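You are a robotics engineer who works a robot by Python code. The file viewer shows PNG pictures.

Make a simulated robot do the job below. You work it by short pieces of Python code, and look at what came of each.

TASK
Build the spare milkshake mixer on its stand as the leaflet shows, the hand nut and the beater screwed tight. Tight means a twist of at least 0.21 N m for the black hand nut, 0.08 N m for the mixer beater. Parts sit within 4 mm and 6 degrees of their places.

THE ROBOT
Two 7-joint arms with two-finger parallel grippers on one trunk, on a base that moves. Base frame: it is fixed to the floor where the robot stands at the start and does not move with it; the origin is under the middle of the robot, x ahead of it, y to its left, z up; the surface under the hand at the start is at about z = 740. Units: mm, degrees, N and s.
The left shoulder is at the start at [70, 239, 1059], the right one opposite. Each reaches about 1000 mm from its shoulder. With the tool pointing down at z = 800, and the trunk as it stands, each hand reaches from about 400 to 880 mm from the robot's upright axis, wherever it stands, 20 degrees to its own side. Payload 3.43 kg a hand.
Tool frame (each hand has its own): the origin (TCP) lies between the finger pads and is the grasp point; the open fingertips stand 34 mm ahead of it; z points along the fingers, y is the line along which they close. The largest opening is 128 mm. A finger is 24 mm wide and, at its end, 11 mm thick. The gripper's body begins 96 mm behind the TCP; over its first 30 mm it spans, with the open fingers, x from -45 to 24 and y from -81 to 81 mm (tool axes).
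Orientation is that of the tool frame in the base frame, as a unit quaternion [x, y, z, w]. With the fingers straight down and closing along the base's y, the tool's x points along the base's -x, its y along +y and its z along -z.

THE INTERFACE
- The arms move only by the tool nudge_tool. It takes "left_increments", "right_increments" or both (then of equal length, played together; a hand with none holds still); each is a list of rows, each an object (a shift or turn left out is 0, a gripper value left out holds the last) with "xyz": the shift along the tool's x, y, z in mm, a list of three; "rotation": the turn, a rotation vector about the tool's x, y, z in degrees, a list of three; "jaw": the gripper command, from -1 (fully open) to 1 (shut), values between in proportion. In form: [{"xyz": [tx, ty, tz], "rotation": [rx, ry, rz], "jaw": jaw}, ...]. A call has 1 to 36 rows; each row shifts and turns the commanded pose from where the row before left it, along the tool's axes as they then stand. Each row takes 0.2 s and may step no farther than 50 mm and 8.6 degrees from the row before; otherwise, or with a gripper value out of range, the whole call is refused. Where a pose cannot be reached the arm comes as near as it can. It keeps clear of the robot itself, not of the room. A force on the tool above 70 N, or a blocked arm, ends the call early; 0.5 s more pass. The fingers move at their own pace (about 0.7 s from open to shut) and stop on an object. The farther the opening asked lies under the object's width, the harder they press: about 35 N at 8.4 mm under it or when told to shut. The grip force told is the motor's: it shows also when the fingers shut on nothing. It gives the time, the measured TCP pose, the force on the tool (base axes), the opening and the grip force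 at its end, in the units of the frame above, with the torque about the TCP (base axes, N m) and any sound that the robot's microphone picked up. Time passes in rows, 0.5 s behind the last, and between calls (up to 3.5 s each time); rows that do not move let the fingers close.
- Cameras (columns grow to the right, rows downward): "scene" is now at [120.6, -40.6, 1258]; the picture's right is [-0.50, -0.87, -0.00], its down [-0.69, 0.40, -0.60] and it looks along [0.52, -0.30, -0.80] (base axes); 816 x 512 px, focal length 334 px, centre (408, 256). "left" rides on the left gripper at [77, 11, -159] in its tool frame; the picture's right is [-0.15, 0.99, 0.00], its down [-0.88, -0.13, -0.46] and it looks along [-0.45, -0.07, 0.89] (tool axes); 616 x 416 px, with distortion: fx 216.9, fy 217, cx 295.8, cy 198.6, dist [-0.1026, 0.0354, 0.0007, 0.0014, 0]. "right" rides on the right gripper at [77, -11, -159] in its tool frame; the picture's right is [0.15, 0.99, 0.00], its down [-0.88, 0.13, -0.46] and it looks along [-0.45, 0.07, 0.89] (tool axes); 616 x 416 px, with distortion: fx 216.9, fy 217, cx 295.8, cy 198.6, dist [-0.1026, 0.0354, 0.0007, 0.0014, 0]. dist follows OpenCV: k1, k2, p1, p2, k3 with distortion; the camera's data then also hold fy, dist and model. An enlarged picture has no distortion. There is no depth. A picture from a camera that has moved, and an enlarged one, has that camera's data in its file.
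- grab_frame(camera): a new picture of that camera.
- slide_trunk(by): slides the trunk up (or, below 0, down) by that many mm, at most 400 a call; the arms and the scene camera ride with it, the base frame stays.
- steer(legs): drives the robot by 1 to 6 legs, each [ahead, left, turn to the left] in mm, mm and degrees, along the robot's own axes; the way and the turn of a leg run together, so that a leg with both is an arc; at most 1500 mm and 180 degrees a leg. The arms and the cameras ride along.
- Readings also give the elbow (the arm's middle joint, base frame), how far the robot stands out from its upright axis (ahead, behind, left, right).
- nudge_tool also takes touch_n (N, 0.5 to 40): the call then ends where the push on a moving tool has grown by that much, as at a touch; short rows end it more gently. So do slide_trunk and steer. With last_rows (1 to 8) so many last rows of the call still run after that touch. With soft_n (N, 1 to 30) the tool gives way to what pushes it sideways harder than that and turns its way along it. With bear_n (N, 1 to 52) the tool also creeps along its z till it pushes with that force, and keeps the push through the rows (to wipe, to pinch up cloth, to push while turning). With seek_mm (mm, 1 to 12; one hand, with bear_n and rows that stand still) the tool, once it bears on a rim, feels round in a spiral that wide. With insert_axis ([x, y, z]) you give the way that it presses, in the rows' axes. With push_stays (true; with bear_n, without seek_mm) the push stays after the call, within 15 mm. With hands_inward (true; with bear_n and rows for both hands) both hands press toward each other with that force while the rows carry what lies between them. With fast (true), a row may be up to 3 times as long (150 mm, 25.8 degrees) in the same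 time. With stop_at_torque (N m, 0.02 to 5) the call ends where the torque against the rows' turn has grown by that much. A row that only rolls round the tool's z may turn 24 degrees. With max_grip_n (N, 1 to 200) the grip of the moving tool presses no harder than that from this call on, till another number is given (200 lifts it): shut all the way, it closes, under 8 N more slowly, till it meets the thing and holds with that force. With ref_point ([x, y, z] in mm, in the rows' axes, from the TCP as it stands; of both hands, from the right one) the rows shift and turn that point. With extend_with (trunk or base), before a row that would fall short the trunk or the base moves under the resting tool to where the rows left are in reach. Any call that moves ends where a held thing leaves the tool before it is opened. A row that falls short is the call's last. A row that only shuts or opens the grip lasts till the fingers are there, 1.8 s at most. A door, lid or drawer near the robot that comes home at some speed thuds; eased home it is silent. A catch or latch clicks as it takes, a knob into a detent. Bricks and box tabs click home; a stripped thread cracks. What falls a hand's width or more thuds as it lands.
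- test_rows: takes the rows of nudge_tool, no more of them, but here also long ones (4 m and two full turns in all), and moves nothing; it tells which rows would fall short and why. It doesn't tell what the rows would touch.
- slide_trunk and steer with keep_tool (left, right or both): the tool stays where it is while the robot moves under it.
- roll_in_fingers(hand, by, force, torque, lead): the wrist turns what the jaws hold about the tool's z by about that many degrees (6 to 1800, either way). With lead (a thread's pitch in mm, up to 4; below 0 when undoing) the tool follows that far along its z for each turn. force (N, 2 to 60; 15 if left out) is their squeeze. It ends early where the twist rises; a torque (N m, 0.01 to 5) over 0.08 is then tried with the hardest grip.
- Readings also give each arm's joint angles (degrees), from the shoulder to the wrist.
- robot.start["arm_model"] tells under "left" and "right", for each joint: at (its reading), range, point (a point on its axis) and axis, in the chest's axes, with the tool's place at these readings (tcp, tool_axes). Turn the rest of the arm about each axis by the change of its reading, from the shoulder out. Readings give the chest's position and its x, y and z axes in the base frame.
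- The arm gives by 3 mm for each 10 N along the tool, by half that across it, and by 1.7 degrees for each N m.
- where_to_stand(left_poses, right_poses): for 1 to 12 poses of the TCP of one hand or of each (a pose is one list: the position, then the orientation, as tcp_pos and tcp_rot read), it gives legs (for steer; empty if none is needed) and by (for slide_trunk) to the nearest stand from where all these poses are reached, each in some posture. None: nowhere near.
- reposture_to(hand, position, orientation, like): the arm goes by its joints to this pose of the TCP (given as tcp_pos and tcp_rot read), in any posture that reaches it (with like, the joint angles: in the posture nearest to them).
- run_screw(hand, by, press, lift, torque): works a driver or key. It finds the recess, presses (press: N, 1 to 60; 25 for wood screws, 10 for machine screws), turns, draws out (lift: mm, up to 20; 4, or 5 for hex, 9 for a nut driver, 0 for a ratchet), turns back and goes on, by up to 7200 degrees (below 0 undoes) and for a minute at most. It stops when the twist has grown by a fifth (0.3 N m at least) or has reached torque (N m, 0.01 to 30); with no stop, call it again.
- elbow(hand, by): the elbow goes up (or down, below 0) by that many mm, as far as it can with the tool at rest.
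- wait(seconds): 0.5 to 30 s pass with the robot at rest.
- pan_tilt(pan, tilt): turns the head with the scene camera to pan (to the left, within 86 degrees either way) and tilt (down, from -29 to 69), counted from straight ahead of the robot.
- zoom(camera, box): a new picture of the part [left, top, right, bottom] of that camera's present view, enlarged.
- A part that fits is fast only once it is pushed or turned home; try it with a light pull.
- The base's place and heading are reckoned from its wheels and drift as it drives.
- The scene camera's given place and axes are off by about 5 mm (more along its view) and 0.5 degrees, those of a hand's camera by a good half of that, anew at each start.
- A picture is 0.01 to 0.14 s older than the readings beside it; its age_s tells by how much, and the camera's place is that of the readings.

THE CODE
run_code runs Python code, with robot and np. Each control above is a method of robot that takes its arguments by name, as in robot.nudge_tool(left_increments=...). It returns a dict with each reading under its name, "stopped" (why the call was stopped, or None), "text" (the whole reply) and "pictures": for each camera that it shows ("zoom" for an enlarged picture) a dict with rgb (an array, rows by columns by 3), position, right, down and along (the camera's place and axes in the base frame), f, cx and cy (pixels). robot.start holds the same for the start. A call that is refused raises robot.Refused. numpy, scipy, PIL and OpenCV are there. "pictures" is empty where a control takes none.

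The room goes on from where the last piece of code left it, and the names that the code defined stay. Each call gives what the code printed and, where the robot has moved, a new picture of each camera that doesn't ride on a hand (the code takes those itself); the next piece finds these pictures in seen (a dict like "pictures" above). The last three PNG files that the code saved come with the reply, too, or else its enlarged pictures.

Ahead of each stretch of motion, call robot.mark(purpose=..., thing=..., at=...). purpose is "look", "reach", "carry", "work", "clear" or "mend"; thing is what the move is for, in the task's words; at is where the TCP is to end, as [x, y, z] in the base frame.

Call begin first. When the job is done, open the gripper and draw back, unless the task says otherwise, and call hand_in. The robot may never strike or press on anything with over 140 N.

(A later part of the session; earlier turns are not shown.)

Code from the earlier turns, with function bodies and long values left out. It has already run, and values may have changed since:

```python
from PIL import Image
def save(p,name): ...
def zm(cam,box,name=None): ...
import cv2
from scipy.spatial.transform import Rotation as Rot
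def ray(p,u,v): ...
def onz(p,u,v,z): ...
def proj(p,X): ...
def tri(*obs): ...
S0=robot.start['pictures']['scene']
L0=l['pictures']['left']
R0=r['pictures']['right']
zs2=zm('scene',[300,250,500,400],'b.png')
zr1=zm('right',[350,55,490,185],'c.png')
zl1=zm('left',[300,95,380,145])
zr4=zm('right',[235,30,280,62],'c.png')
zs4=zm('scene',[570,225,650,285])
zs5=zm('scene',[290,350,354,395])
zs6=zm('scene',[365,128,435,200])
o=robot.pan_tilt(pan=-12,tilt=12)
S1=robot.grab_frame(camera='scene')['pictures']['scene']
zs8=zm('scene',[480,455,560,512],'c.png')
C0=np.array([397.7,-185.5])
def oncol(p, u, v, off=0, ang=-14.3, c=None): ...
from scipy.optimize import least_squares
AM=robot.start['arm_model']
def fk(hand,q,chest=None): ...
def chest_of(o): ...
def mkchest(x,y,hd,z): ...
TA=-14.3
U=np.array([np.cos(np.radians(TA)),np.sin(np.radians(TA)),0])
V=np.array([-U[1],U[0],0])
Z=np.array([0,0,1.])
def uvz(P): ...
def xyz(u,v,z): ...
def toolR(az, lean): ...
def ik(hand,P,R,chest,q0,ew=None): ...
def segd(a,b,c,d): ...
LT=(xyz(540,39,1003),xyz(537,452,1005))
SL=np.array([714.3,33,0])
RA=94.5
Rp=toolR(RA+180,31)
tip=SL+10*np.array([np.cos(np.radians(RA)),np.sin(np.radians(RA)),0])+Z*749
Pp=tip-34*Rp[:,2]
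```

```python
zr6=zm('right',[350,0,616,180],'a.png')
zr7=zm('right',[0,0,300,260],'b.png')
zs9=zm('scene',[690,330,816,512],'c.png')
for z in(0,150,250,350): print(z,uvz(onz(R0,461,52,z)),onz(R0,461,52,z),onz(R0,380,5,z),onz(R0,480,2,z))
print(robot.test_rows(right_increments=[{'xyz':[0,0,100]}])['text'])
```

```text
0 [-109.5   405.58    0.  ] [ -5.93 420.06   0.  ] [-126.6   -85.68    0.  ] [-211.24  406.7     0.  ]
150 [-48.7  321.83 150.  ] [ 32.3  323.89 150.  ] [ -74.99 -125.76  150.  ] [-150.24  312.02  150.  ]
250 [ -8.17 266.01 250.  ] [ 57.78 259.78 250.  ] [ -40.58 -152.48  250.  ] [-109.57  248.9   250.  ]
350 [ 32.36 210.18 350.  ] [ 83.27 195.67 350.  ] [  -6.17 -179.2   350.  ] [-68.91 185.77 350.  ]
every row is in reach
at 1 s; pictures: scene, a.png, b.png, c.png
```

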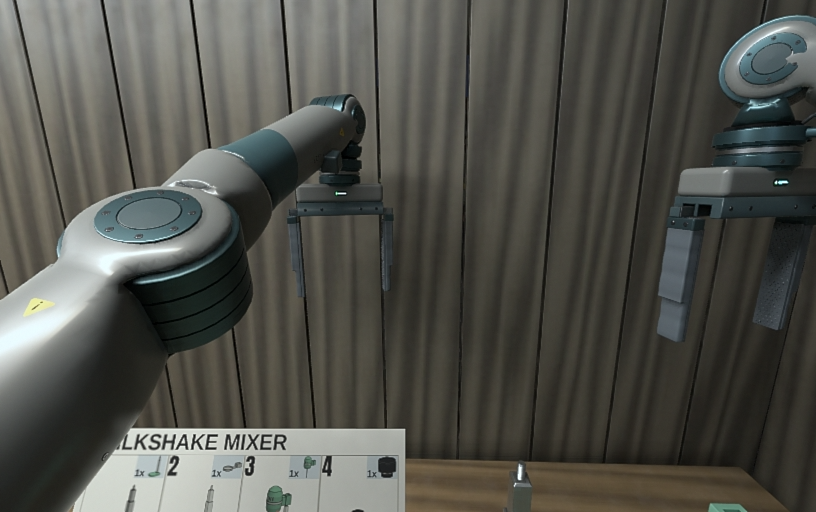

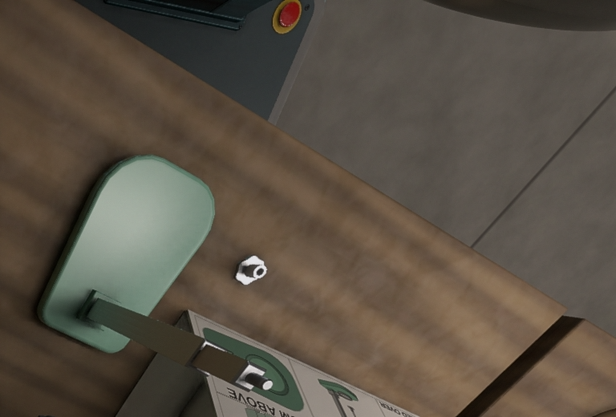

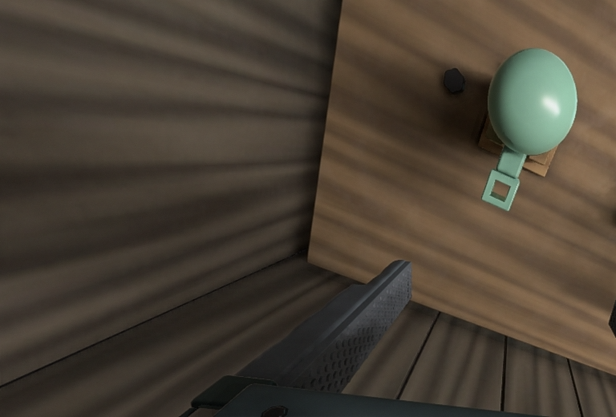

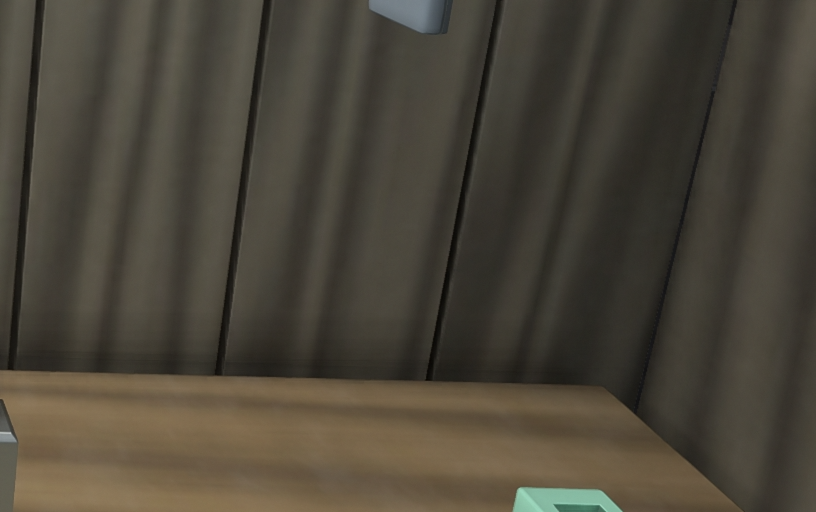

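```python
def vline(*obs):
    A=[];b=[]
    for p,u,v in obs:
        o_,d=ray(p,u,v);n=np.array([-d[1],d[0]]);n/=np.linalg.norm(n);A.append(n);b.append(n@o_[:2])
    return np.linalg.lstsq(np.array(A),np.array(b),rcond=None)[0]
c=vline((zs9,640,410),(zs9,712,90),(zr7,300,256),(zr7,0,385));print(c,uvz([*c,0]))
ST={'o':o}
def pose(h,o=None):
    o=o or ST['o']; return np.array(o[h+'_tcp_pos'],float),Rot.from_quat(o[h+'_tcp_rot']).as_matrix()
def rep(o,hs=('left','right')):
    ST['o']=o
    print('t',o['t'],'stopped',o['stopped'],'base',o.get('robot x, y, heading'),'chest z',o['chest position'][2])
    for h in hs:
        print(h,'uvz',uvz(o[h+'_tcp_pos']),'F(uvz)',uvz(o[h+'_contact_force']),'T',o[h+'_ft_torque'],'gap',o[h+'_finger_gap'],'grip',o[h+'_grip_force'])
        print('   q',o[h+'_joint angles'],'elbow uvz',uvz(o[h+'_elbow']).round())
    known=('t:','left_','right_','trunk','robot x','stands','chest','head pan')
    ex=[s for s in o['text'].split('\n') if not s.startswith(known)]
    if ex: print('  >>',ex)
def rows_to(P0,R0_,poses,jaws=None):
    rows=[];P,R=P0,R0_
    for i,(P1,R1) in enumerate(poses):
        r={'xyz':[float(x) for x in R.T@(P1-P)],'rotation':[float(x) for x in Rot.from_matrix(R.T@R1).as_rotvec(degrees=True)]}
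        if jaws is not None and jaws[i] is not None: r['jaw']=float(jaws[i])
        rows.append(r);P,R=P1,R1
    return rows
def path(P0,R0_,wps,step=40,astep=7.5,blend=0.0):
    # wps: list of (P,R); returns poses
    out=[];P,R=P0,R0_
    for P1,R1 in wps:
        rv=Rot.from_matrix(R.T@R1).as_rotvec()
        n=max(1,int(np.ceil(max(np.linalg.norm(P1-P)/step,np.degrees(np.linalg.norm(rv))/astep))))
        for k in range(1,n+1): out.append((P+(P1-P)*k/n,R@Rot.from_rotvec(rv*k/n).as_matrix()))
        P,R=P1,R1
    return out
def jaw_of(gap): return 1-2*gap/128
for dv,hd in ((60,-14),(100,-14),(100,-20),(120,-20),(100,-25)):
  for h in (150,200,250):
      b=xyz(4,dv,0)
      q,e,pts=ik('left',Pp,toolR(RA+180,30),mkchest(b[0],b[1],hd,1058.6+h),[90,0,-90,60,0,60,0],2000)
      print(dv,hd,h,q.round(),round(e,1),uvz(pts[3]).round(),uvz(pts[5]).round(),round(segd(pts[3],pts[5],*LT)))
print(robot.where_to_stand(left_poses=[[*Pp,*Rot.from_matrix(Rp).as_quat()]])['text'])
```

```text
[ 561.31 -825.45] [ 747.81 -661.23    0.  ]
60 -14 150 [  98.   26. -147.   85.  -22.   17.  -71.] 0.1 [ 460.  479. 1238.] [637. 346. 983.] 69
60 -14 200 [  92.   25. -147.   79.  -15.   16.  -79.] 0.1 [ 466.  467. 1248.] [637. 346. 983.] 72
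60 -14 250 [  86.   23. -147.   73.   -6.   16.  -89.] 0.1 [ 468.  452. 1255.] [637. 346. 983.] 73
100 -14 150 [  98.   22. -147.   85.  -24.   15.  -66.] 0.1 [ 471.  490. 1240.] [637. 346. 983.] 72
100 -14 200 [  92.   21. -147.   80.  -17.   14.  -74.] 0.1 [ 476.  479. 1249.] [637. 346. 983.] 74
100 -14 250 [  86.   19. -147.   73.   -8.   14.  -84.] 0.1 [ 477.  466. 1255.] [637. 346. 983.] 75
100 -20 150 [  99.   31. -147.   91.  -37.   12.  -54.] 0.1 [ 487.  504. 1242.] [637. 346. 983.] 75
100 -20 200 [  93.   29. -147.   85.  -27.   11.  -66.] 0.1 [ 494.  490. 1253.] [637. 346. 983.] 78
100 -20 250 [  87.   27. -147.   79.  -11.   10.  -83.] 0.1 [ 497.  475. 1262.] [637. 346. 983.] 79
120 -20 150 [  99.   29. -147.   91.  -39.   11.  -50.] 0.1 [ 494.  508. 1243.] [637. 346. 983.] 77
120 -20 200 [  93.   27. -147.   85.  -29.   10.  -62.] 0.1 [ 500.  495. 1253.] [637. 346. 983.] 79
120 -20 250 [  87.   25. -147.   79.  -12.    9.  -80.] 0.1 [ 502.  480. 1262.] [637. 346. 983.] 80
100 -25 150 [ 100.   39. -147.   95.  -52.   12.  -42.] 0.1 [ 498.  515. 1241.] [637. 346. 983.] 77
100 -25 200 [  94.   37. -147.   90.  -39.    9.  -55.] 0.1 [ 507.  499. 1255.] [637. 346. 983.] 80
100 -25 250 [  87.   34. -147.   84.  -15.    7.  -80.] 0.1 [ 512.  481. 1266.] [637. 346. 983.] 82
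legs: [[75.0, 0.0, 0.0]]
by: 0.0
at 1 s; pictures: scene
```

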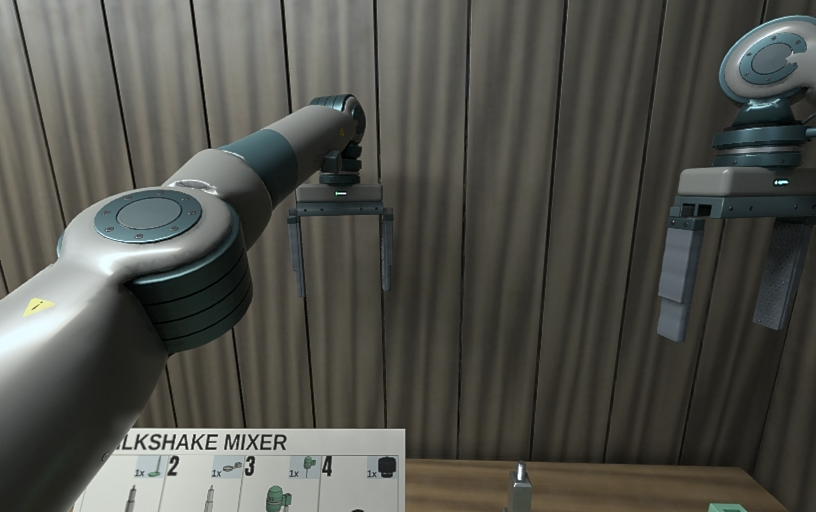

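```python
for z in(0,100,150,200,250,300,350): print(z,onz(S0,319,508,z),onz(S0,329,480,z),onz(zr6,277,124,z),onz(zr6,326,0,z))
print(uvz([onz(zr6,565,316,740),onz(zr6,582,320,740),onz(S0,22,378,740),onz(S0,0,480,740)]))
Image.fromarray(S0['rgb'][400:512,250:480]).resize((920,448),Image.BICUBIC).save('a.png')
Image.fromarray(S0['rgb'][350:512,0:160]).resize((640,648),Image.BICUBIC).save('b.png')
```

```text
0 [249.15 194.     0.  ] [299.82 141.69   0.  ] [  0.34 436.7    0.  ] [-222.78  427.17    0.  ]
100 [238.93 175.35 100.  ] [285.57 127.2  100.  ] [ 25.34 371.33 100.  ] [-181.28  362.5   100.  ]
150 [233.82 166.03 150.  ] [278.45 119.95 150.  ] [ 37.84 338.64 150.  ] [-160.53  330.17  150.  ]
200 [228.71 156.7  200.  ] [271.32 112.71 200.  ] [ 50.34 305.95 200.  ] [-139.78  297.83  200.  ]
250 [223.6  147.38 250.  ] [264.2  105.46 250.  ] [ 62.85 273.26 250.  ] [-119.03  265.5   250.  ]
300 [218.5  138.05 300.  ] [257.08  98.22 300.  ] [ 75.35 240.58 300.  ] [-98.28 233.16 300.  ]
350 [213.39 128.73 350.  ] [249.95  90.97 350.  ] [ 87.85 207.89 350.  ] [-77.53 200.83 350.  ]
[[205.26 490.98 740.  ]
 [200.1  516.28 740.  ]
 [434.02 513.72 740.  ]
 [293.54 489.82 740.  ]]
at 1 s; pictures: a.png, b.png
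```

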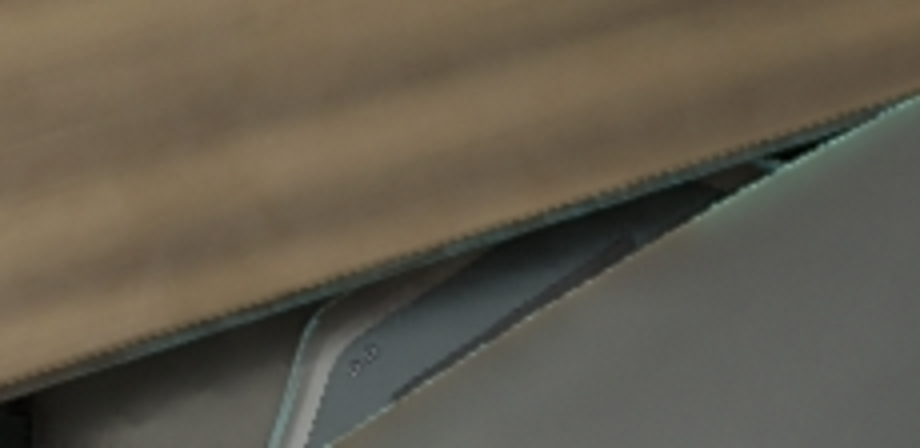

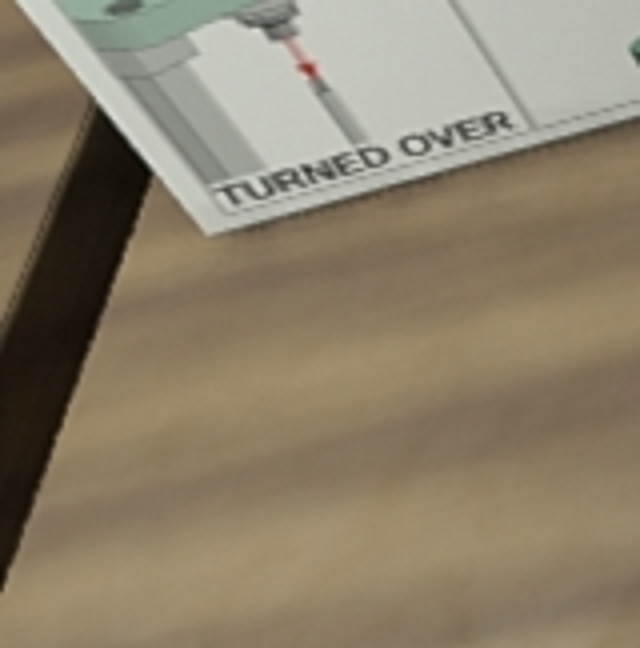

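```python
robot.mark(purpose='reach',thing='cup rest',at=[690,-100,1182])
o=robot.steer(legs=[[13,109,-15]]);rep(o)
o=robot.slide_trunk(by=180,keep_tool='left');rep(o)
L1=robot.grab_frame(camera='left')['pictures']['left'];save(L1,'a.png')
```

```text
t 3.2 stopped None base [26.5, 108.1, -15.2] chest z 1058.5
left uvz [ 695.5    73.47 1183.6 ] F(uvz) [-0.29  0.34  0.  ] T [-0.03, 0.02, 0.0] gap 128.0 grip 0.0
   q [120.7, -13.8, -94.2, 14.7, -70.2, 115.6, -148.0] elbow uvz [ 422.  207. 1266.]
right uvz [ 412.13 -329.41 1194.4 ] F(uvz) [0.41 0.41 0.8 ] T [0.0, 0.0, -0.02] gap 127.7 grip 0.1
   q [-4.7, 127.4, 32.9, 100.9, -47.1, 103.8, -150.8] elbow uvz [ 115. -460. 1331.]
t 6.4 stopped None base [26.5, 108.1, -15.2] chest z 1239.0
left uvz [ 694.68   73.46 1181.1 ] F(uvz) [ 0.12 -0.07  0.3 ] T [-0.01, -0.04, 0.01] gap 128.0 grip 0.0
   q [109.8, 3.4, -97.5, 59.4, -69.9, 94.8, -124.4] elbow uvz [ 478.  339. 1379.]
right uvz [ 412.31 -330.91 1373.2 ] F(uvz) [-0.63  0.46 -0.2 ] T [0.02, 0.02, 0.02] gap 127.7 grip 0.0
   q [-4.6, 127.4, 32.8, 100.9, -47.0, 103.8, -150.8] elbow uvz [ 112. -461. 1510.]
at 6 s; pictures: scene, a.png
```

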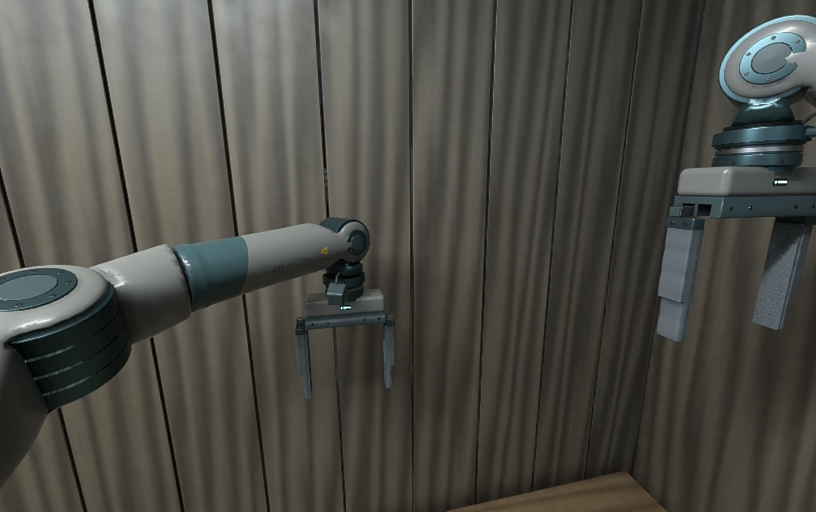

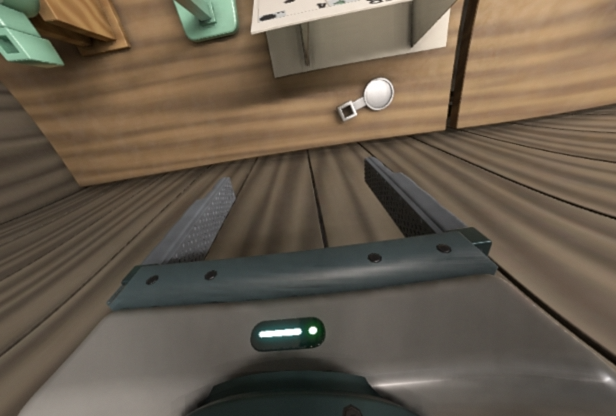

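```python
def hand_pts(h,gap):
    s=1 if h=='left' else -1; g=gap/2; P=[]
    for y in(-1,1):
        for x in(-12,12):
            for z in np.linspace(34,-96,14):
                P+= [[x,y*g,z],[x,y*(g+(11 if z>-4 else 17)),z]]
    for x in np.linspace(-45,24,6):
        for y in np.linspace(-67,67,10):
            for z in(-96,-120,-146):P.append([x,y,z])
    for a in np.linspace(0,6.28,16):
        for z in(-150,-170,-190):P.append([38*np.cos(a),38*np.sin(a),z])
        for b in np.linspace(-1.4,1.4,6):P.append([48*np.cos(a)*np.cos(b),48*np.sin(a)*np.cos(b),-236+48*np.sin(b)])
    for x,z in((90,-152),(103,-178),(64,-166),(77,-192)):
        for y in(-6,11,28):P.append([x,s*y,z])
    return np.array(P,float)
def hw(h,P,R,gap): return uvz(hand_pts(h,gap)@R.T+P)
def leaf_clear(W):
    # distance to the board (segment in u-z) for points within its v-range
    a=np.array([386,742.]);b=np.array([540,1003.]);e=b-a
    s=np.clip((W[:,[0,2]]-a)@e/(e@e),0,1)[:,None];d=np.linalg.norm(W[:,[0,2]]-a-s*e,axis=1)
    dv=np.maximum(0,np.maximum(33-W[:,1],W[:,1]-455));return np.hypot(d,dv).min()
def run(h,poses,jaws=None,**kw):
    P0,R0_=pose(h); rows=rows_to(P0,R0_,poses,jaws)
    o=robot.nudge_tool(**{h+'_increments':rows},**kw); rep(o,(h,)); return o
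def test(h,poses):
    P0,R0_=pose(h); print(robot.test_rows(**{h+'_increments':rows_to(P0,R0_,poses)})['text'])
def smooth(P0,R0_,ps,it=2):
    P=np.array([P0]+[p for p,_ in ps])
    for _ in range(it): P[1:-1]=(P[:-2]+2*P[1:-1]+P[2:])/4
    return [(P[i+1],ps[i][1]) for i in range(len(ps))]
Rp=toolR(RA+180,30)
P0,Rr=pose('left')
ps=smooth(P0,Rr,path(P0,Rr,[(xyz(645,130,1150),toolR(205,8)),(xyz(660,215,1060),toolR(255,24)),(xyz(673,233,920),Rp)]))
for P,R in ps:
    W=hw('left',P,R,70);print(uvz(P).round(),W[:,0].max().round(),round(leaf_clear(W)))
test('left',ps)
```

```text
[ 686.   83. 1176.] 742.0 189
[ 678.   92. 1171.] 743.0 176
[ 670.  102. 1166.] 744.0 164
[ 662.  111. 1160.] 743.0 152
[ 654.  121. 1155.] 742.0 141
[ 649.  131. 1147.] 742.0 131
[ 648.  142. 1137.] 743.0 119
[ 649.  154. 1124.] 745.0 109
[ 651.  166. 1111.] 746.0 99
[ 654.  179. 1099.] 744.0 91
[ 656.  191. 1086.] 741.0 85
[ 658.  202. 1071.] 736.0 79
[ 660.  212. 1052.] 729.0 75
[ 663.  219. 1024.] 728.0 73
[666. 224. 990.] 729.0 70
[670. 228. 955.] 729.0 46
[673. 233. 920.] 728.0 38
every row is in reach
at 6 s; pictures: scene
```

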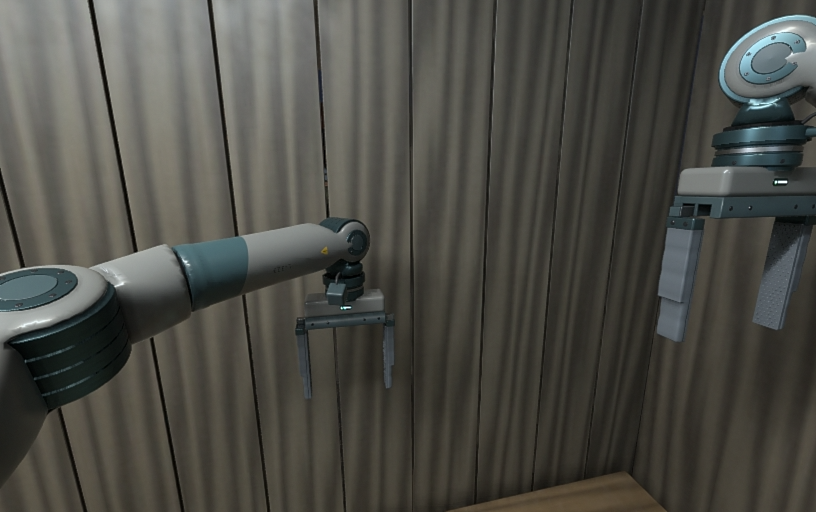

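```python
robot.mark(purpose='reach',thing='cup rest',at=[float(x) for x in ps[-1][0]])
o=run('left',ps,[jaw_of(64)]*len(ps))
o=robot.pan_tilt(pan=3,tilt=55);ST['o']=o
def grab(c,name=None):
    p=robot.grab_frame(camera=c)['pictures'][c]
    if name: save(p,name)
    return p
L2=grab('left','a.png')
def zat(c,X,w,name=None,base=None):
    p=base or grab(c); u,v=proj(p,X)[0]; H,W=p['rgb'].shape[:2]; hh=w*H/W
    u=np.clip(u,w/2,W-w/2);v=np.clip(v,hh/2,H-hh/2)
    return zm(c,[float(u-w/2),float(v-hh/2),float(u+w/2),float(v+hh/2)],name)
zl3=zat('left',[714,50,760],130,'b.png')
```

```text
t 10.4 stopped None base [26.5, 108.1, -15.2] chest z 1238.9
left uvz [671.82 234.4  920.9 ] F(uvz) [-1.04  0.04  0.  ] T [0.0, 0.03, -0.02] gap 64.1 grip 0.0
   q [92.3, 39.2, -111.2, 95.1, -78.8, 41.3, -21.4] elbow uvz [ 427.  592. 1244.]
  >> ["left joints allow a turn about the tool's z of: [150.0, -220.0]"]
at 12 s; pictures: scene, a.png, b.png
```

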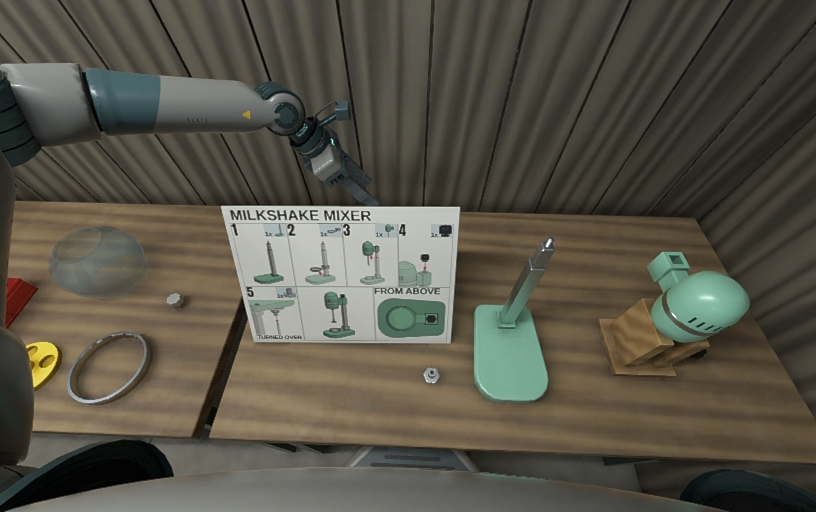

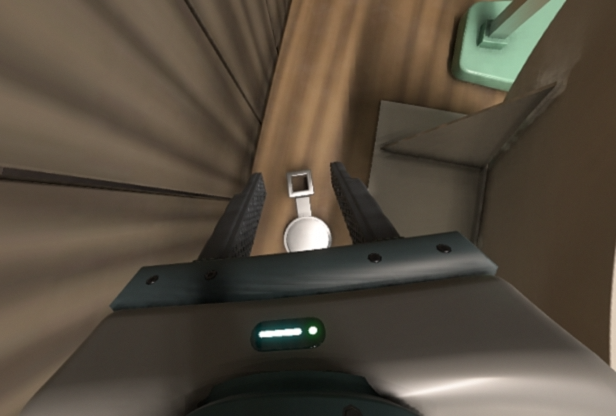

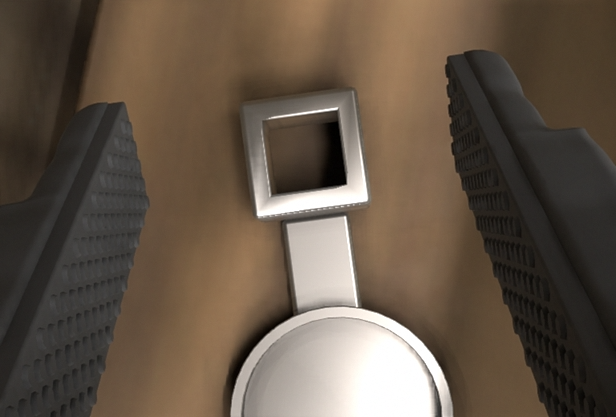

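```python
def quad(p,pts,z):
    P=np.array([onz(p,*q,z) for q in pts]);e=np.roll(P,-1,0)-P
    ang=np.degrees(np.arctan2(e[:,1],e[:,0]));m=np.degrees(np.angle(np.exp(4j*np.radians(ang)).mean()))/4
    return P.mean(0),np.linalg.norm(e,axis=1),m
h1=[(108,241),(184,226),(197,300),(124,317)];h3=[(264,118),(338,110),(346,184),(271,194)]
for z in(755,760,765,770): print(z,quad(zl1,h1,z),quad(zl3,h3,z))
print('arm',[onz(zl3,*q,747) for q in [(284,223),(346,216),(294,313),(359,307)]])
print('table edge',uvz([onz(L2,*q,740) for q in [(292,2),(254,165)]]))
print('leaflet top',uvz([onz(seen['scene'],*q,1003) for q in [(221,206),(459,208)]]))
Sc=seen['scene']
print(uvz(tri((Sc,459,208),(S0,288,139))[0]),uvz(tri((Sc,221,206),(L0,530,62))[0]))
q0=o['left_joint angles'];ch=chest_of(o)
for dz in (0,-50,-100,-143):
  q,e,pts=ik('left',pose('left')[0]+dz*Z,Rp,ch,q0);print(q.round(),uvz(pts[3]).round(),uvz(pts[5]).round(),round(segd(pts[3],pts[5],*LT)))
```

```text
755 (array([715.72,  33.54, 755.  ]), array([26.49, 25.43, 26.1 , 26.43]), np.float64(4.5654368662481435)) (array([714.32,  30.09, 755.  ]), array([25.33, 25.34, 25.64, 26.11]), np.float64(3.244145027834225))
760 (array([714.89,  33.1 , 760.  ]), array([26.27, 25.21, 25.88, 26.21]), np.float64(4.565436866248154)) (array([714.07,  30.71, 760.  ]), array([24.96, 24.97, 25.26, 25.73]), np.float64(3.2441450278341657))
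765 (array([714.06,  32.66, 765.  ]), array([26.04, 25.  , 25.65, 25.98]), np.float64(4.565436866248157)) (array([713.83,  31.33, 765.  ]), array([24.59, 24.6 , 24.89, 25.35]), np.float64(3.24414502783423))
770 (array([713.23,  32.23, 770.  ]), array([25.81, 24.78, 25.43, 25.76]), np.float64(4.565436866248204)) (array([713.58,  31.95, 770.  ]), array([24.22, 24.23, 24.51, 24.96]), np.float64(3.2441450278341657))
arm [array([723.09,  53.58, 747.  ]), array([701.54,  52.29, 747.  ]), array([721.14,  84.81, 747.  ]), array([698.69,  83.78, 747.  ])]
table edge [[ 768.   -126.63  740.  ]
 [ 768.67  188.72  740.  ]]
leaflet top [[ 523.4   457.39 1003.  ]
 [ 534.99   39.66 1003.  ]]
[538.87  38.77 999.12] [527.52 460.85 998.28]
[  92.   38. -111.   94.  -78.   42.  -22.] [ 431.  590. 1240.] [ 635.  346. 1125.] 153
[  88.   37. -112.   91.  -80.   38.  -23.] [ 435.  582. 1211.] [ 635.  346. 1075.] 113
[  83.   36. -113.   88.  -81.   35.  -26.] [ 438.  572. 1181.] [ 635.  346. 1025.] 77
[  79.   34. -113.   84.  -81.   32.  -29.] [ 438.  562. 1153.] [635. 346. 982.] 47
at 12 s; pictures: none, as the robot has not moved
```

```python
RA=93.8;SL=np.array([713.9,31.2,0]);Rp=toolR(RA+180,30)
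tip=SL+11*np.array([np.cos(np.radians(RA)),np.sin(np.radians(RA)),0])+Z*750
Pp=tip-34*Rp[:,2];print(Pp,uvz(Pp))
robot.mark(purpose='reach',thing='cup rest',at=[float(x) for x in Pp])
o=robot.elbow(hand='left',by=75);rep(o,('left',))
P0,Rr=pose('left')
o=run('left',path(P0,Rr,[(Pp+45*Z,Rp)],step=25))
def armpts(h,o=None):
    o=o or ST['o'];t,R,pts=fk(h,o[h+'_joint angles'],chest_of(o));return pts+(np.array(o[h+'_tcp_pos'])-t)
pts=armpts('left');print(round(segd(pts[3],pts[5],*LT)))
q0=o['left_joint angles'];ch=chest_of(o)
q,e,pts=ik('left',Pp,Rp,ch,q0);print(q.round(),uvz(pts[3]).round(),uvz(pts[5]).round(),round(segd(pts[3],pts[5],*LT)))
L3=grab('left','a.png');zl4=zat('left',[714,40,760],130,'b.png')
```

```text
[712.04  59.14 779.44] [675.38 233.18 779.44]
t 13.2 stopped None base [26.5, 108.1, -15.2] chest z 1240.8
left uvz [673.08 233.9  921.3 ] F(uvz) [0.26 0.58 0.2 ] T [0.04, 0.03, -0.01] gap 64.1 grip 0.1
   q [105.0, 32.5, -133.2, 95.0, -59.6, 26.8, -31.2] elbow uvz [ 444.  555. 1314.]
t 15.3 stopped None base [26.5, 108.1, -15.2] chest z 1236.5
left uvz [674.12 234.27 826.2 ] F(uvz) [0.  0.  0.3] T [0.01, 0.01, 0.0] gap 64.1 grip 0.1
   q [92.8, 31.7, -128.8, 88.5, -66.8, 25.3, -31.8] elbow uvz [ 458.  547. 1233.]
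  >> ["left joints allow a turn about the tool's z of: [140.0, -230.0]"]
92
[  87.   30. -127.   83.  -66.   24.  -36.] [ 457.  539. 1193.] [639. 345. 984.] 63
at 15 s; pictures: scene, a.png, b.png
```

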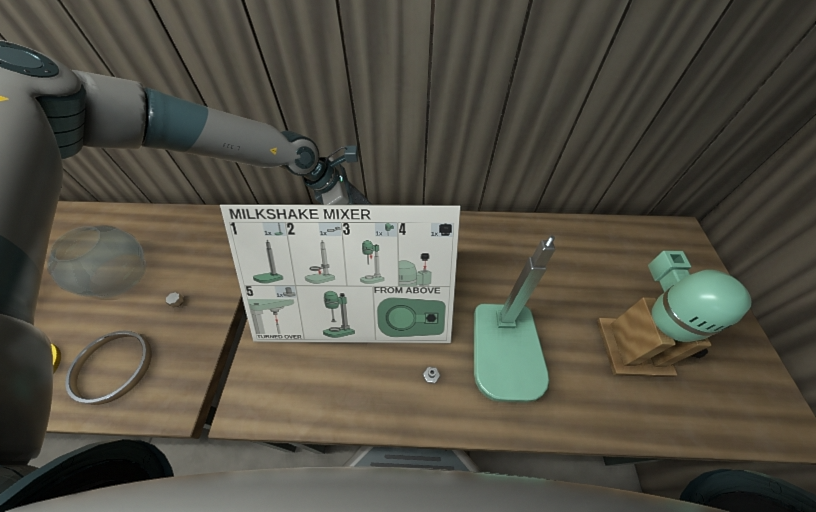

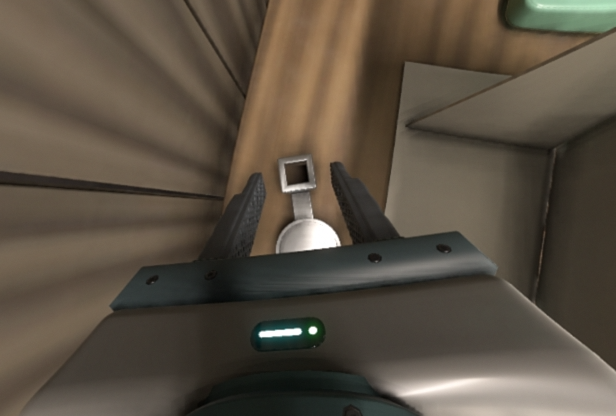

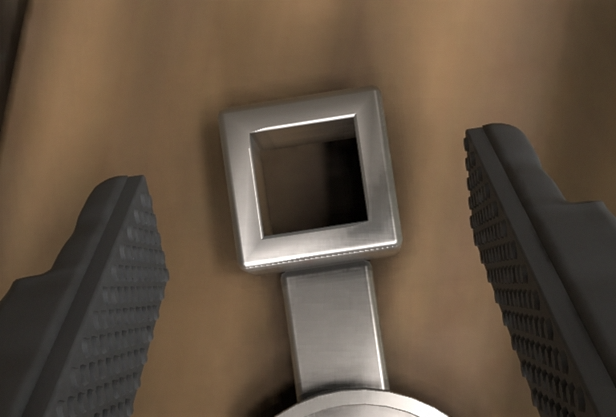

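```python
h4=[(249,133),(355,115),(368,219),(262,238)]
for z in(755,760,765,770): print(z,quad(zl4,h4,z),quad(zl3,h3,z))
P0,Rr=pose('left')
F=np.array([[12,-32,34],[-12,-32,34],[12,32,34],[-12,32,34],[12,-43,34],[12,43,34]],float)
print(proj(zl4,F@Rr.T+P0))
print('outer',quad(zl4,[(219,111),(380,87),(402,245),(242,270)],762))
def overlay(p,X,name,col=(255,0,0),lines=None):
    im=p['rgb'].copy();px=proj(p,X)
    for q in px: cv2.circle(im,(int(round(q[0]*16)),int(round(q[1]*16))),24,col,-1,cv2.LINE_AA,4)
    for a,b in (lines or []): cv2.line(im,tuple(int(round(x*16)) for x in px[a]),tuple(int(round(x*16)) for x in px[b]),col,1,cv2.LINE_AA,4)
    Image.fromarray(im).save(name)
overlay(zl4,F@Rr.T+P0,'a.png')
```

```text
755 (array([713.78,  30.82, 755.  ]), array([26.64, 25.99, 26.56, 26.41]), np.float64(4.755721761028169)) (array([714.32,  30.09, 755.  ]), array([25.33, 25.34, 25.64, 26.11]), np.float64(3.244145027834225))
760 (array([713.49,  31.65, 760.  ]), array([26.11, 25.47, 26.02, 25.88]), np.float64(4.755721761028158)) (array([714.07,  30.71, 760.  ]), array([24.96, 24.97, 25.26, 25.73]), np.float64(3.2441450278341657))
765 (array([713.19,  32.47, 765.  ]), array([25.57, 24.94, 25.48, 25.35]), np.float64(4.75572176102816)) (array([713.83,  31.33, 765.  ]), array([24.59, 24.6 , 24.89, 25.35]), np.float64(3.24414502783423))
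770 (array([712.9,  33.3, 770. ]), array([25.03, 24.42, 24.95, 24.81]), np.float64(4.755721761028223)) (array([713.58,  31.95, 770.  ]), array([24.22, 24.23, 24.51, 24.96]), np.float64(3.2441450278341657))
[[140.21 172.24]
 [164.85 277.96]
 [456.74 127.75]
 [465.64 237.84]
 [ 87.1  179.71]
 [512.48 119.91]]
outer (array([712.92,  32.46, 762.  ]), array([39.25, 38.36, 38.74, 39.04]), np.float64(4.634515046926314))
at 15 s; pictures: a.png
```

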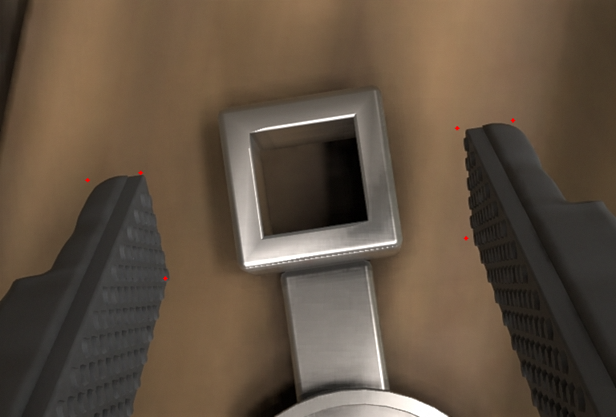

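```python
RA=94.5;SL=np.array([714.2,32,0]);Rp=toolR(RA+180,30)
tip=SL+11*np.array([np.cos(np.radians(RA)),np.sin(np.radians(RA)),0])+Z*749.5
Pp=tip-34*Rp[:,2]
robot.mark(purpose='reach',thing='cup rest',at=[float(x) for x in Pp])
ps=path(P0,Rr,[(Pp,Rp)],step=12)
o=run('left',ps,[jaw_of(56)]*len(ps),touch_n=6)
pts=armpts('left');print(round(segd(pts[3],pts[5],*LT)), Pp, o['left_tcp_pos'])
zl5=zat('left',[714,40,760],130,'b.png')
```

```text
t 17.6 stopped None base [26.5, 108.1, -15.2] chest z 1236.5
left uvz [676.5  234.25 778.4 ] F(uvz) [0.27 0.17 0.7 ] T [-0.01, -0.01, 0.02] gap 55.7 grip 0.1
   q [87.0, 30.6, -127.6, 84.1, -67.3, 23.1, -34.4] elbow uvz [ 455.  540. 1195.]
  >> ["left joints allow a turn about the tool's z of: [140.0, -240.0]"]
62 [712.    59.91 778.94] [713.4, 59.9, 778.4]
at 18 s; pictures: scene, b.png
```

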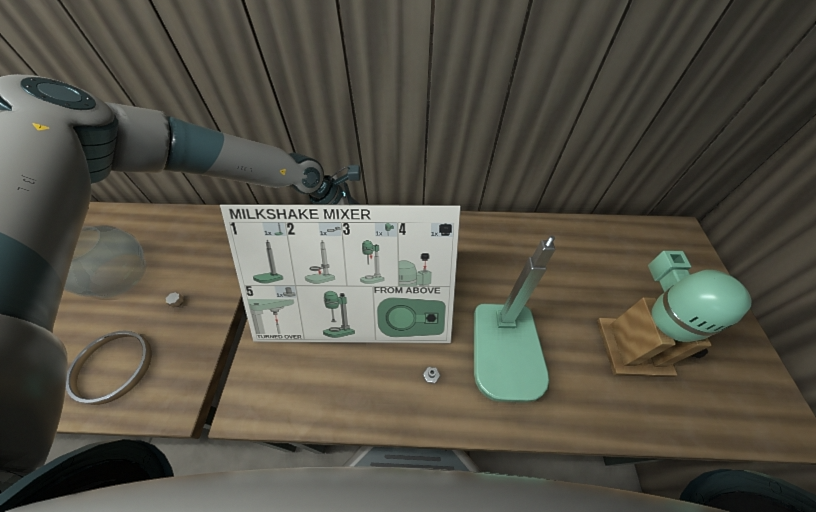

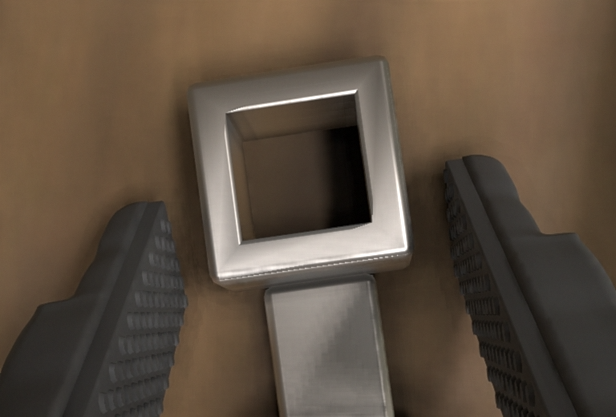

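```python
o=robot.nudge_tool(left_increments=[{'jaw':1}]);rep(o,('left',))
Pg,Rg=pose('left')
zl6=zm('left',[240,115,360,196],'b.png')
```

```text
t 18.5 stopped None base [26.5, 108.1, -15.2] chest z 1236.5
left uvz [675.99 233.81 778.8 ] F(uvz) [-0.21 -0.78  0.5 ] T [-0.09, -0.05, -0.01] gap 39.4 grip 35.2
   q [87.0, 30.6, -127.5, 84.0, -67.3, 23.3, -34.5] elbow uvz [ 458.  542. 1197.]
  >> ["left joints allow a turn about the tool's z of: [140.0, -240.0]"]
at 19 s; pictures: scene, b.png
```

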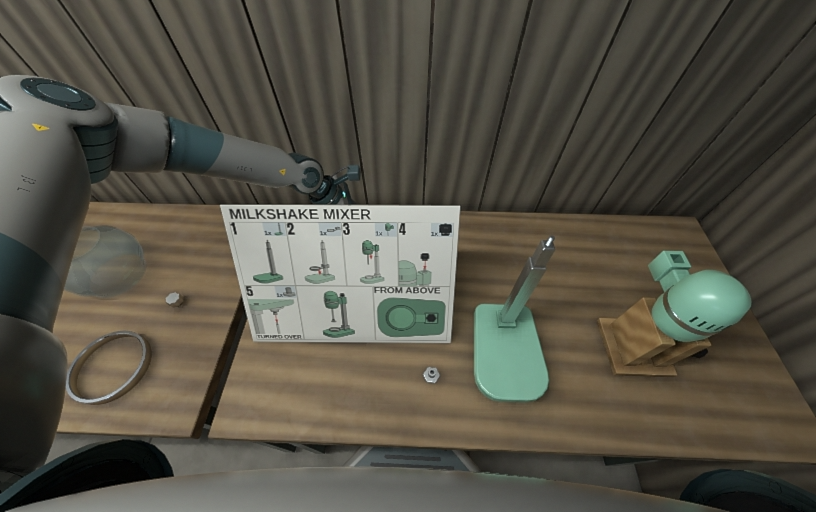

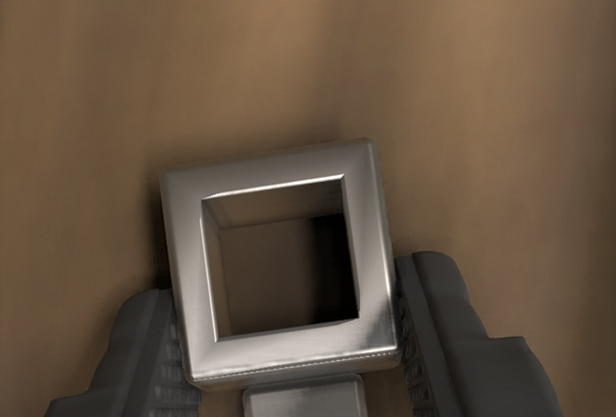

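```python
h6=[(201,199),(343,174),(360,318),(217,342)]
for z in(756,760,764): print(z,quad(zl6,h6,z),quad(zl6,[(159,174),(377,138),(402,356),(186,383)],z-2))
print([onz(zl6,*q,740) for q in [(219,229),(344,212)]],[onz(zl6,*q,760) for q in h6[:2]])
robot.mark(purpose='carry',thing='cup rest',at=[float(Pg[0]-194),float(Pg[1]+52),1110.])
ps=path(Pg,Rg,[(Pg+12*Z,Rg)],step=12)+path(Pg+12*Z,Rg,[(np.array([*Pg[:2],1110]),Rg)],step=40)
o=run('left',ps)
o=robot.steer(legs=[[-200,0,0]]);rep(o)
zl7=zm('left',[240,115,360,196],'b.png')
```

```text
756 (array([715.96,  31.16, 756.  ]), array([26.57, 26.76, 26.55, 26.78]), np.float64(4.741845692771234)) (array([716.09,  31.54, 754.  ]), array([41.2 , 40.79, 40.19, 39.72]), np.float64(4.189762083794832))
760 (array([715.67,  32.  , 760.  ]), array([26.03, 26.22, 26.01, 26.24]), np.float64(4.7418456927712445)) (array([715.81,  32.36, 758.  ]), array([40.38, 39.97, 39.38, 38.92]), np.float64(4.189762083794795))
764 (array([715.39,  32.83, 764.  ]), array([25.5 , 25.68, 25.47, 25.7 ]), np.float64(4.741845692771245)) (array([715.52,  33.18, 762.  ]), array([39.55, 39.15, 38.58, 38.13]), np.float64(4.189762083794809))
[array([728.95,  21.16, 740.  ]), array([703.91,  19.51, 740.  ])] [array([729.43,  20.25, 760.  ]), array([703.53,  17.56, 760.  ])]
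t 20.9 stopped None base [26.5, 108.1, -15.2] chest z 1241.0
left uvz [ 675.65  233.93 1109.1 ] F(uvz) [ 0.17  0.15 -2.3 ] T [-0.03, -0.02, -0.03] gap 39.4 grip 34.8
   q [116.6, 37.5, -119.6, 95.8, -56.7, 48.4, -26.7] elbow uvz [ 403.  585. 1386.]
  >> ["left joints allow a turn about the tool's z of: [150.0, -220.0]"]
t 23.3 stopped None base [-167.4, 156.8, -14.7] chest z 1239.2
left uvz [ 475.51  234.52 1107.5 ] F(uvz) [ 0.88 -0.6  -1.6 ] T [-0.01, 0.0, 0.04] gap 39.4 grip 35.5
   q [116.5, 37.5, -119.6, 95.9, -56.8, 48.3, -26.7] elbow uvz [ 204.  585. 1385.]
right uvz [ 211.4  -328.15 1373.6 ] F(uvz) [-0.37  0.63  0.5 ] T [-0.01, 0.0, 0.01] gap 127.7 grip 0.1
   q [-4.6, 127.1, 32.7, 101.0, -47.2, 103.7, -150.9] elbow uvz [ -87. -458. 1512.]
at 23 s; pictures: scene, b.png
```

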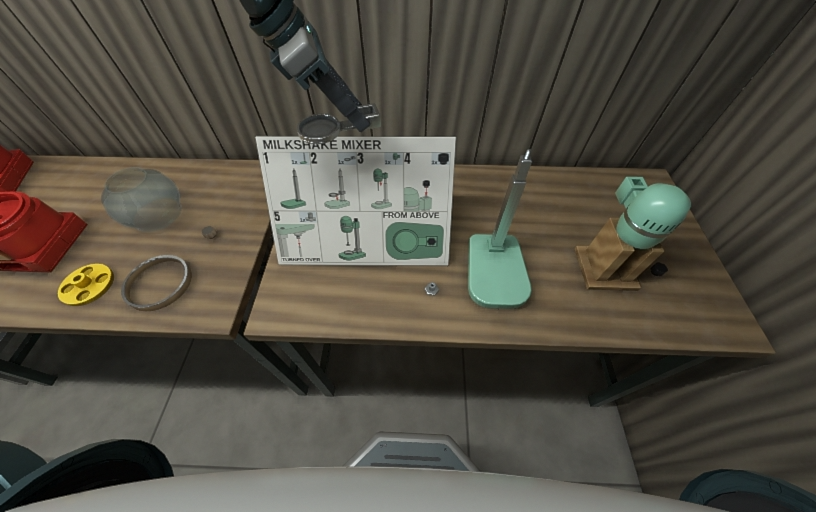

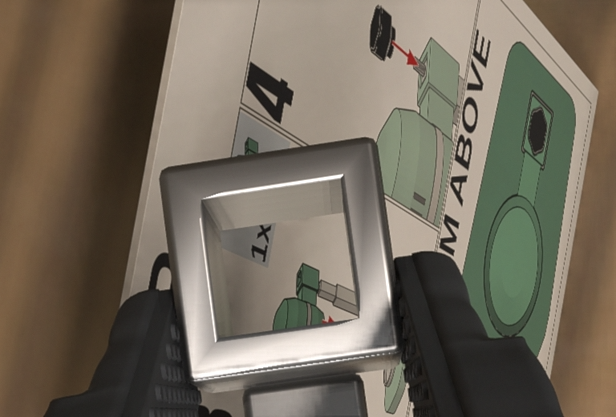

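```python
Sc=grab('scene')
zc1=zm('scene',[290,90,400,150],'a.png')
STUD=np.array([397.8,-185.8,1054.5])
zs10=zat('scene',STUD-30*Z,90,base=Sc)
zr8=zat('right',STUD-30*Z,70)
zl8=zat('left',STUD-30*Z,90)
save(zs10,'b.png')
Image.fromarray(np.hstack([zr8['rgb'],zl8['rgb']])).save('c.png')
print(proj(zs10,STUD),proj(zr8,STUD),proj(zl8,STUD))
```

```text
[[451.78 133.96]] [[332.26 257.67]] [[ 366.73 -377.03]]
at 23 s; pictures: a.png, b.png, c.png
```

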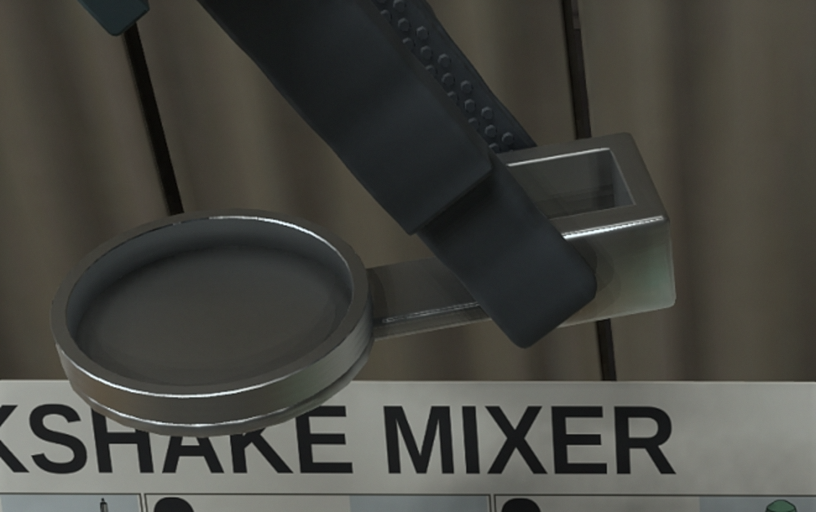

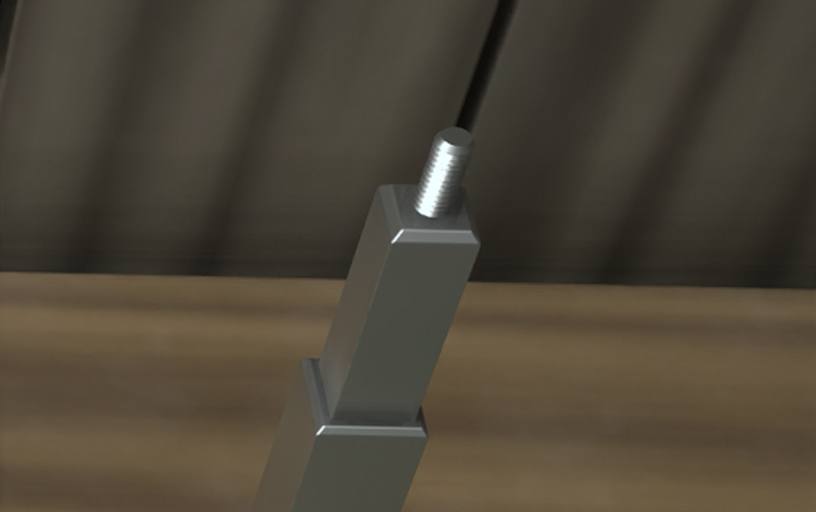

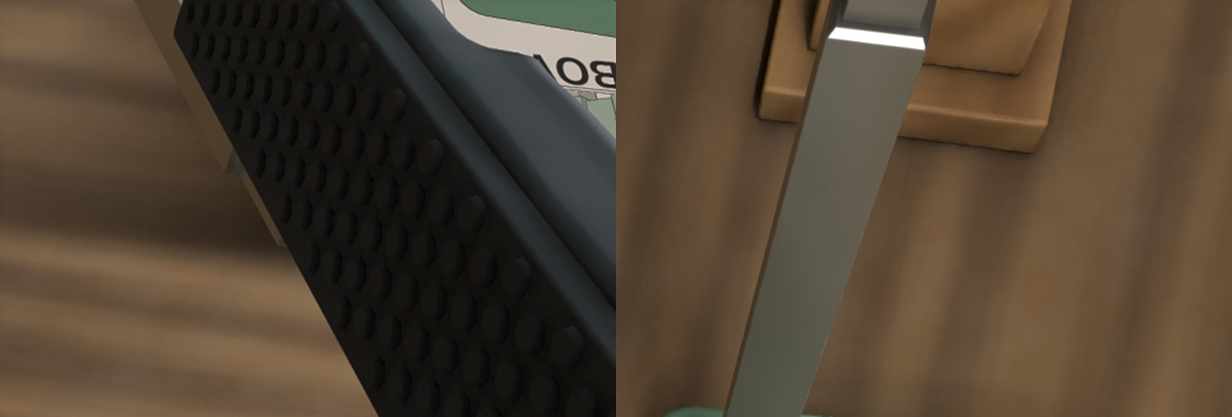

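```python
def ang(a,b): return np.degrees(np.arctan2(b[1]-a[1],b[0]-a[0]))
print(ang(onz(zs2,328,355,755),onz(zs2,291,105,755)),ang(onz(zs2,625,280,755),onz(zs2,517,55,755)))
print(ang(onz(zs8,519,289,1034.4),onz(zs8,355,286,1034.4))-90,ang(onz(zs6,464,177,1034.4),onz(zs6,354,196,1034.4))-90,ang(onz(zs10,427,436,985.6),onz(zs10,318,434,985.6))-90)
print(ang(onz(zs2,460,117,773.5),onz(zs2,391,134,773.5))-90)
def Rz(a): return Rot.from_euler('z',a,degrees=True).as_matrix()
# rest frame: origin hole centre at top face, x from dish toward sleeve, z up
restP=Rg.T@(np.array([715.6,32.2,761])-Pg); restR=Rg.T@Rz(94.7+180)
print(restP,restR)
def tool_for(Pobj,Robj,oP,oR): R=Robj@oR.T; return Pobj-R@oP,R
SA=-14.2
Pa,Ra=tool_for(np.array([397.8,-186.3,1054.5+21+14]),Rz(SA),restP,restR);print(uvz(Pa))
P0,Rr=pose('left')
mid=(xyz(425,60,1128),Rr@Rot.from_rotvec(Rot.from_matrix(Rr.T@Ra).as_rotvec()*0.55).as_matrix())
ps=smooth(P0,Rr,path(P0,Rr,[mid,(Pa+14*Z+12*V,Ra),(Pa,Ra)],step=35))
for P,R in ps: print(uvz(P+R@restP).round(),round(leaf_clear(hw('left',P,R,40))))
test('left',ps)
test('left',ps+path(Pa,Ra,[(Pa-295*Z,Ra)],step=45))
q=o['left_joint angles']
for P,R in ps[::3]+path(Pa,Ra,[(Pa-295*Z,Ra)],step=100):
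    q,e,pts=ik('left',P,R,chest_of(o),q);print(q.round(),round(e,1),uvz(pts[3]).round(),uvz(pts[5]).round())
```

```text
-18.501957392770038 -10.542600699136605
-13.313621904943076 -14.214702594206386 -13.69658229700704
-13.781777473556303
[14.93 -0.74 29.19] [[ 0.87 -0.01  0.5 ]
 [-0.01 -1.   -0.  ]
 [ 0.5  -0.   -0.87]]
[ 403.95  -82.86 1107.3 ]
[ 479.  181. 1093.] 84
[ 474.  153. 1096.] 92
[ 468.  126. 1100.] 100
[ 462.   99. 1103.] 109
[ 456.   73. 1106.] 118
[ 450.   47. 1108.] 124
[ 446.   23. 1109.] 128
[ 443.   -1. 1108.] 132
[ 439.  -24. 1106.] 138
[ 436.  -46. 1104.] 147
[ 433.  -65. 1099.] 155
[ 431.  -82. 1090.] 160
every row is in reach
every row is in reach
[ 120.   34. -123.   99.  -60.   43.  -13.] 0.0 [ 210.  563. 1408.] [ 417.  312. 1315.]
[ 132.   16. -136.  107.  -70.   27.   31.] 0.0 [ 202.  444. 1502.] [ 359.  202. 1326.]
[ 142.   -7. -143.  105.  -67.   21.   64.] 0.0 [ 156.  281. 1556.] [ 315.   86. 1331.]
[ 143.  -21. -141.   94.  -56.   31.   81.] 0.0 [ 126.  175. 1538.] [ 291.  -30. 1326.]
[ 124.  -23. -134.   88.  -83.   45.  107.] 0.0 [ 204.  160. 1435.] [ 286.  -82. 1213.]
[ 110.  -23. -135.   85.  -98.   49.  115.] 0.0 [ 242.  159. 1347.] [ 286.  -82. 1115.]
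[  95.  -23. -137.   78. -109.   52.  118.] 0.0 [ 258.  160. 1251.] [ 286.  -82. 1017.]
at 23 s; pictures: scene
```

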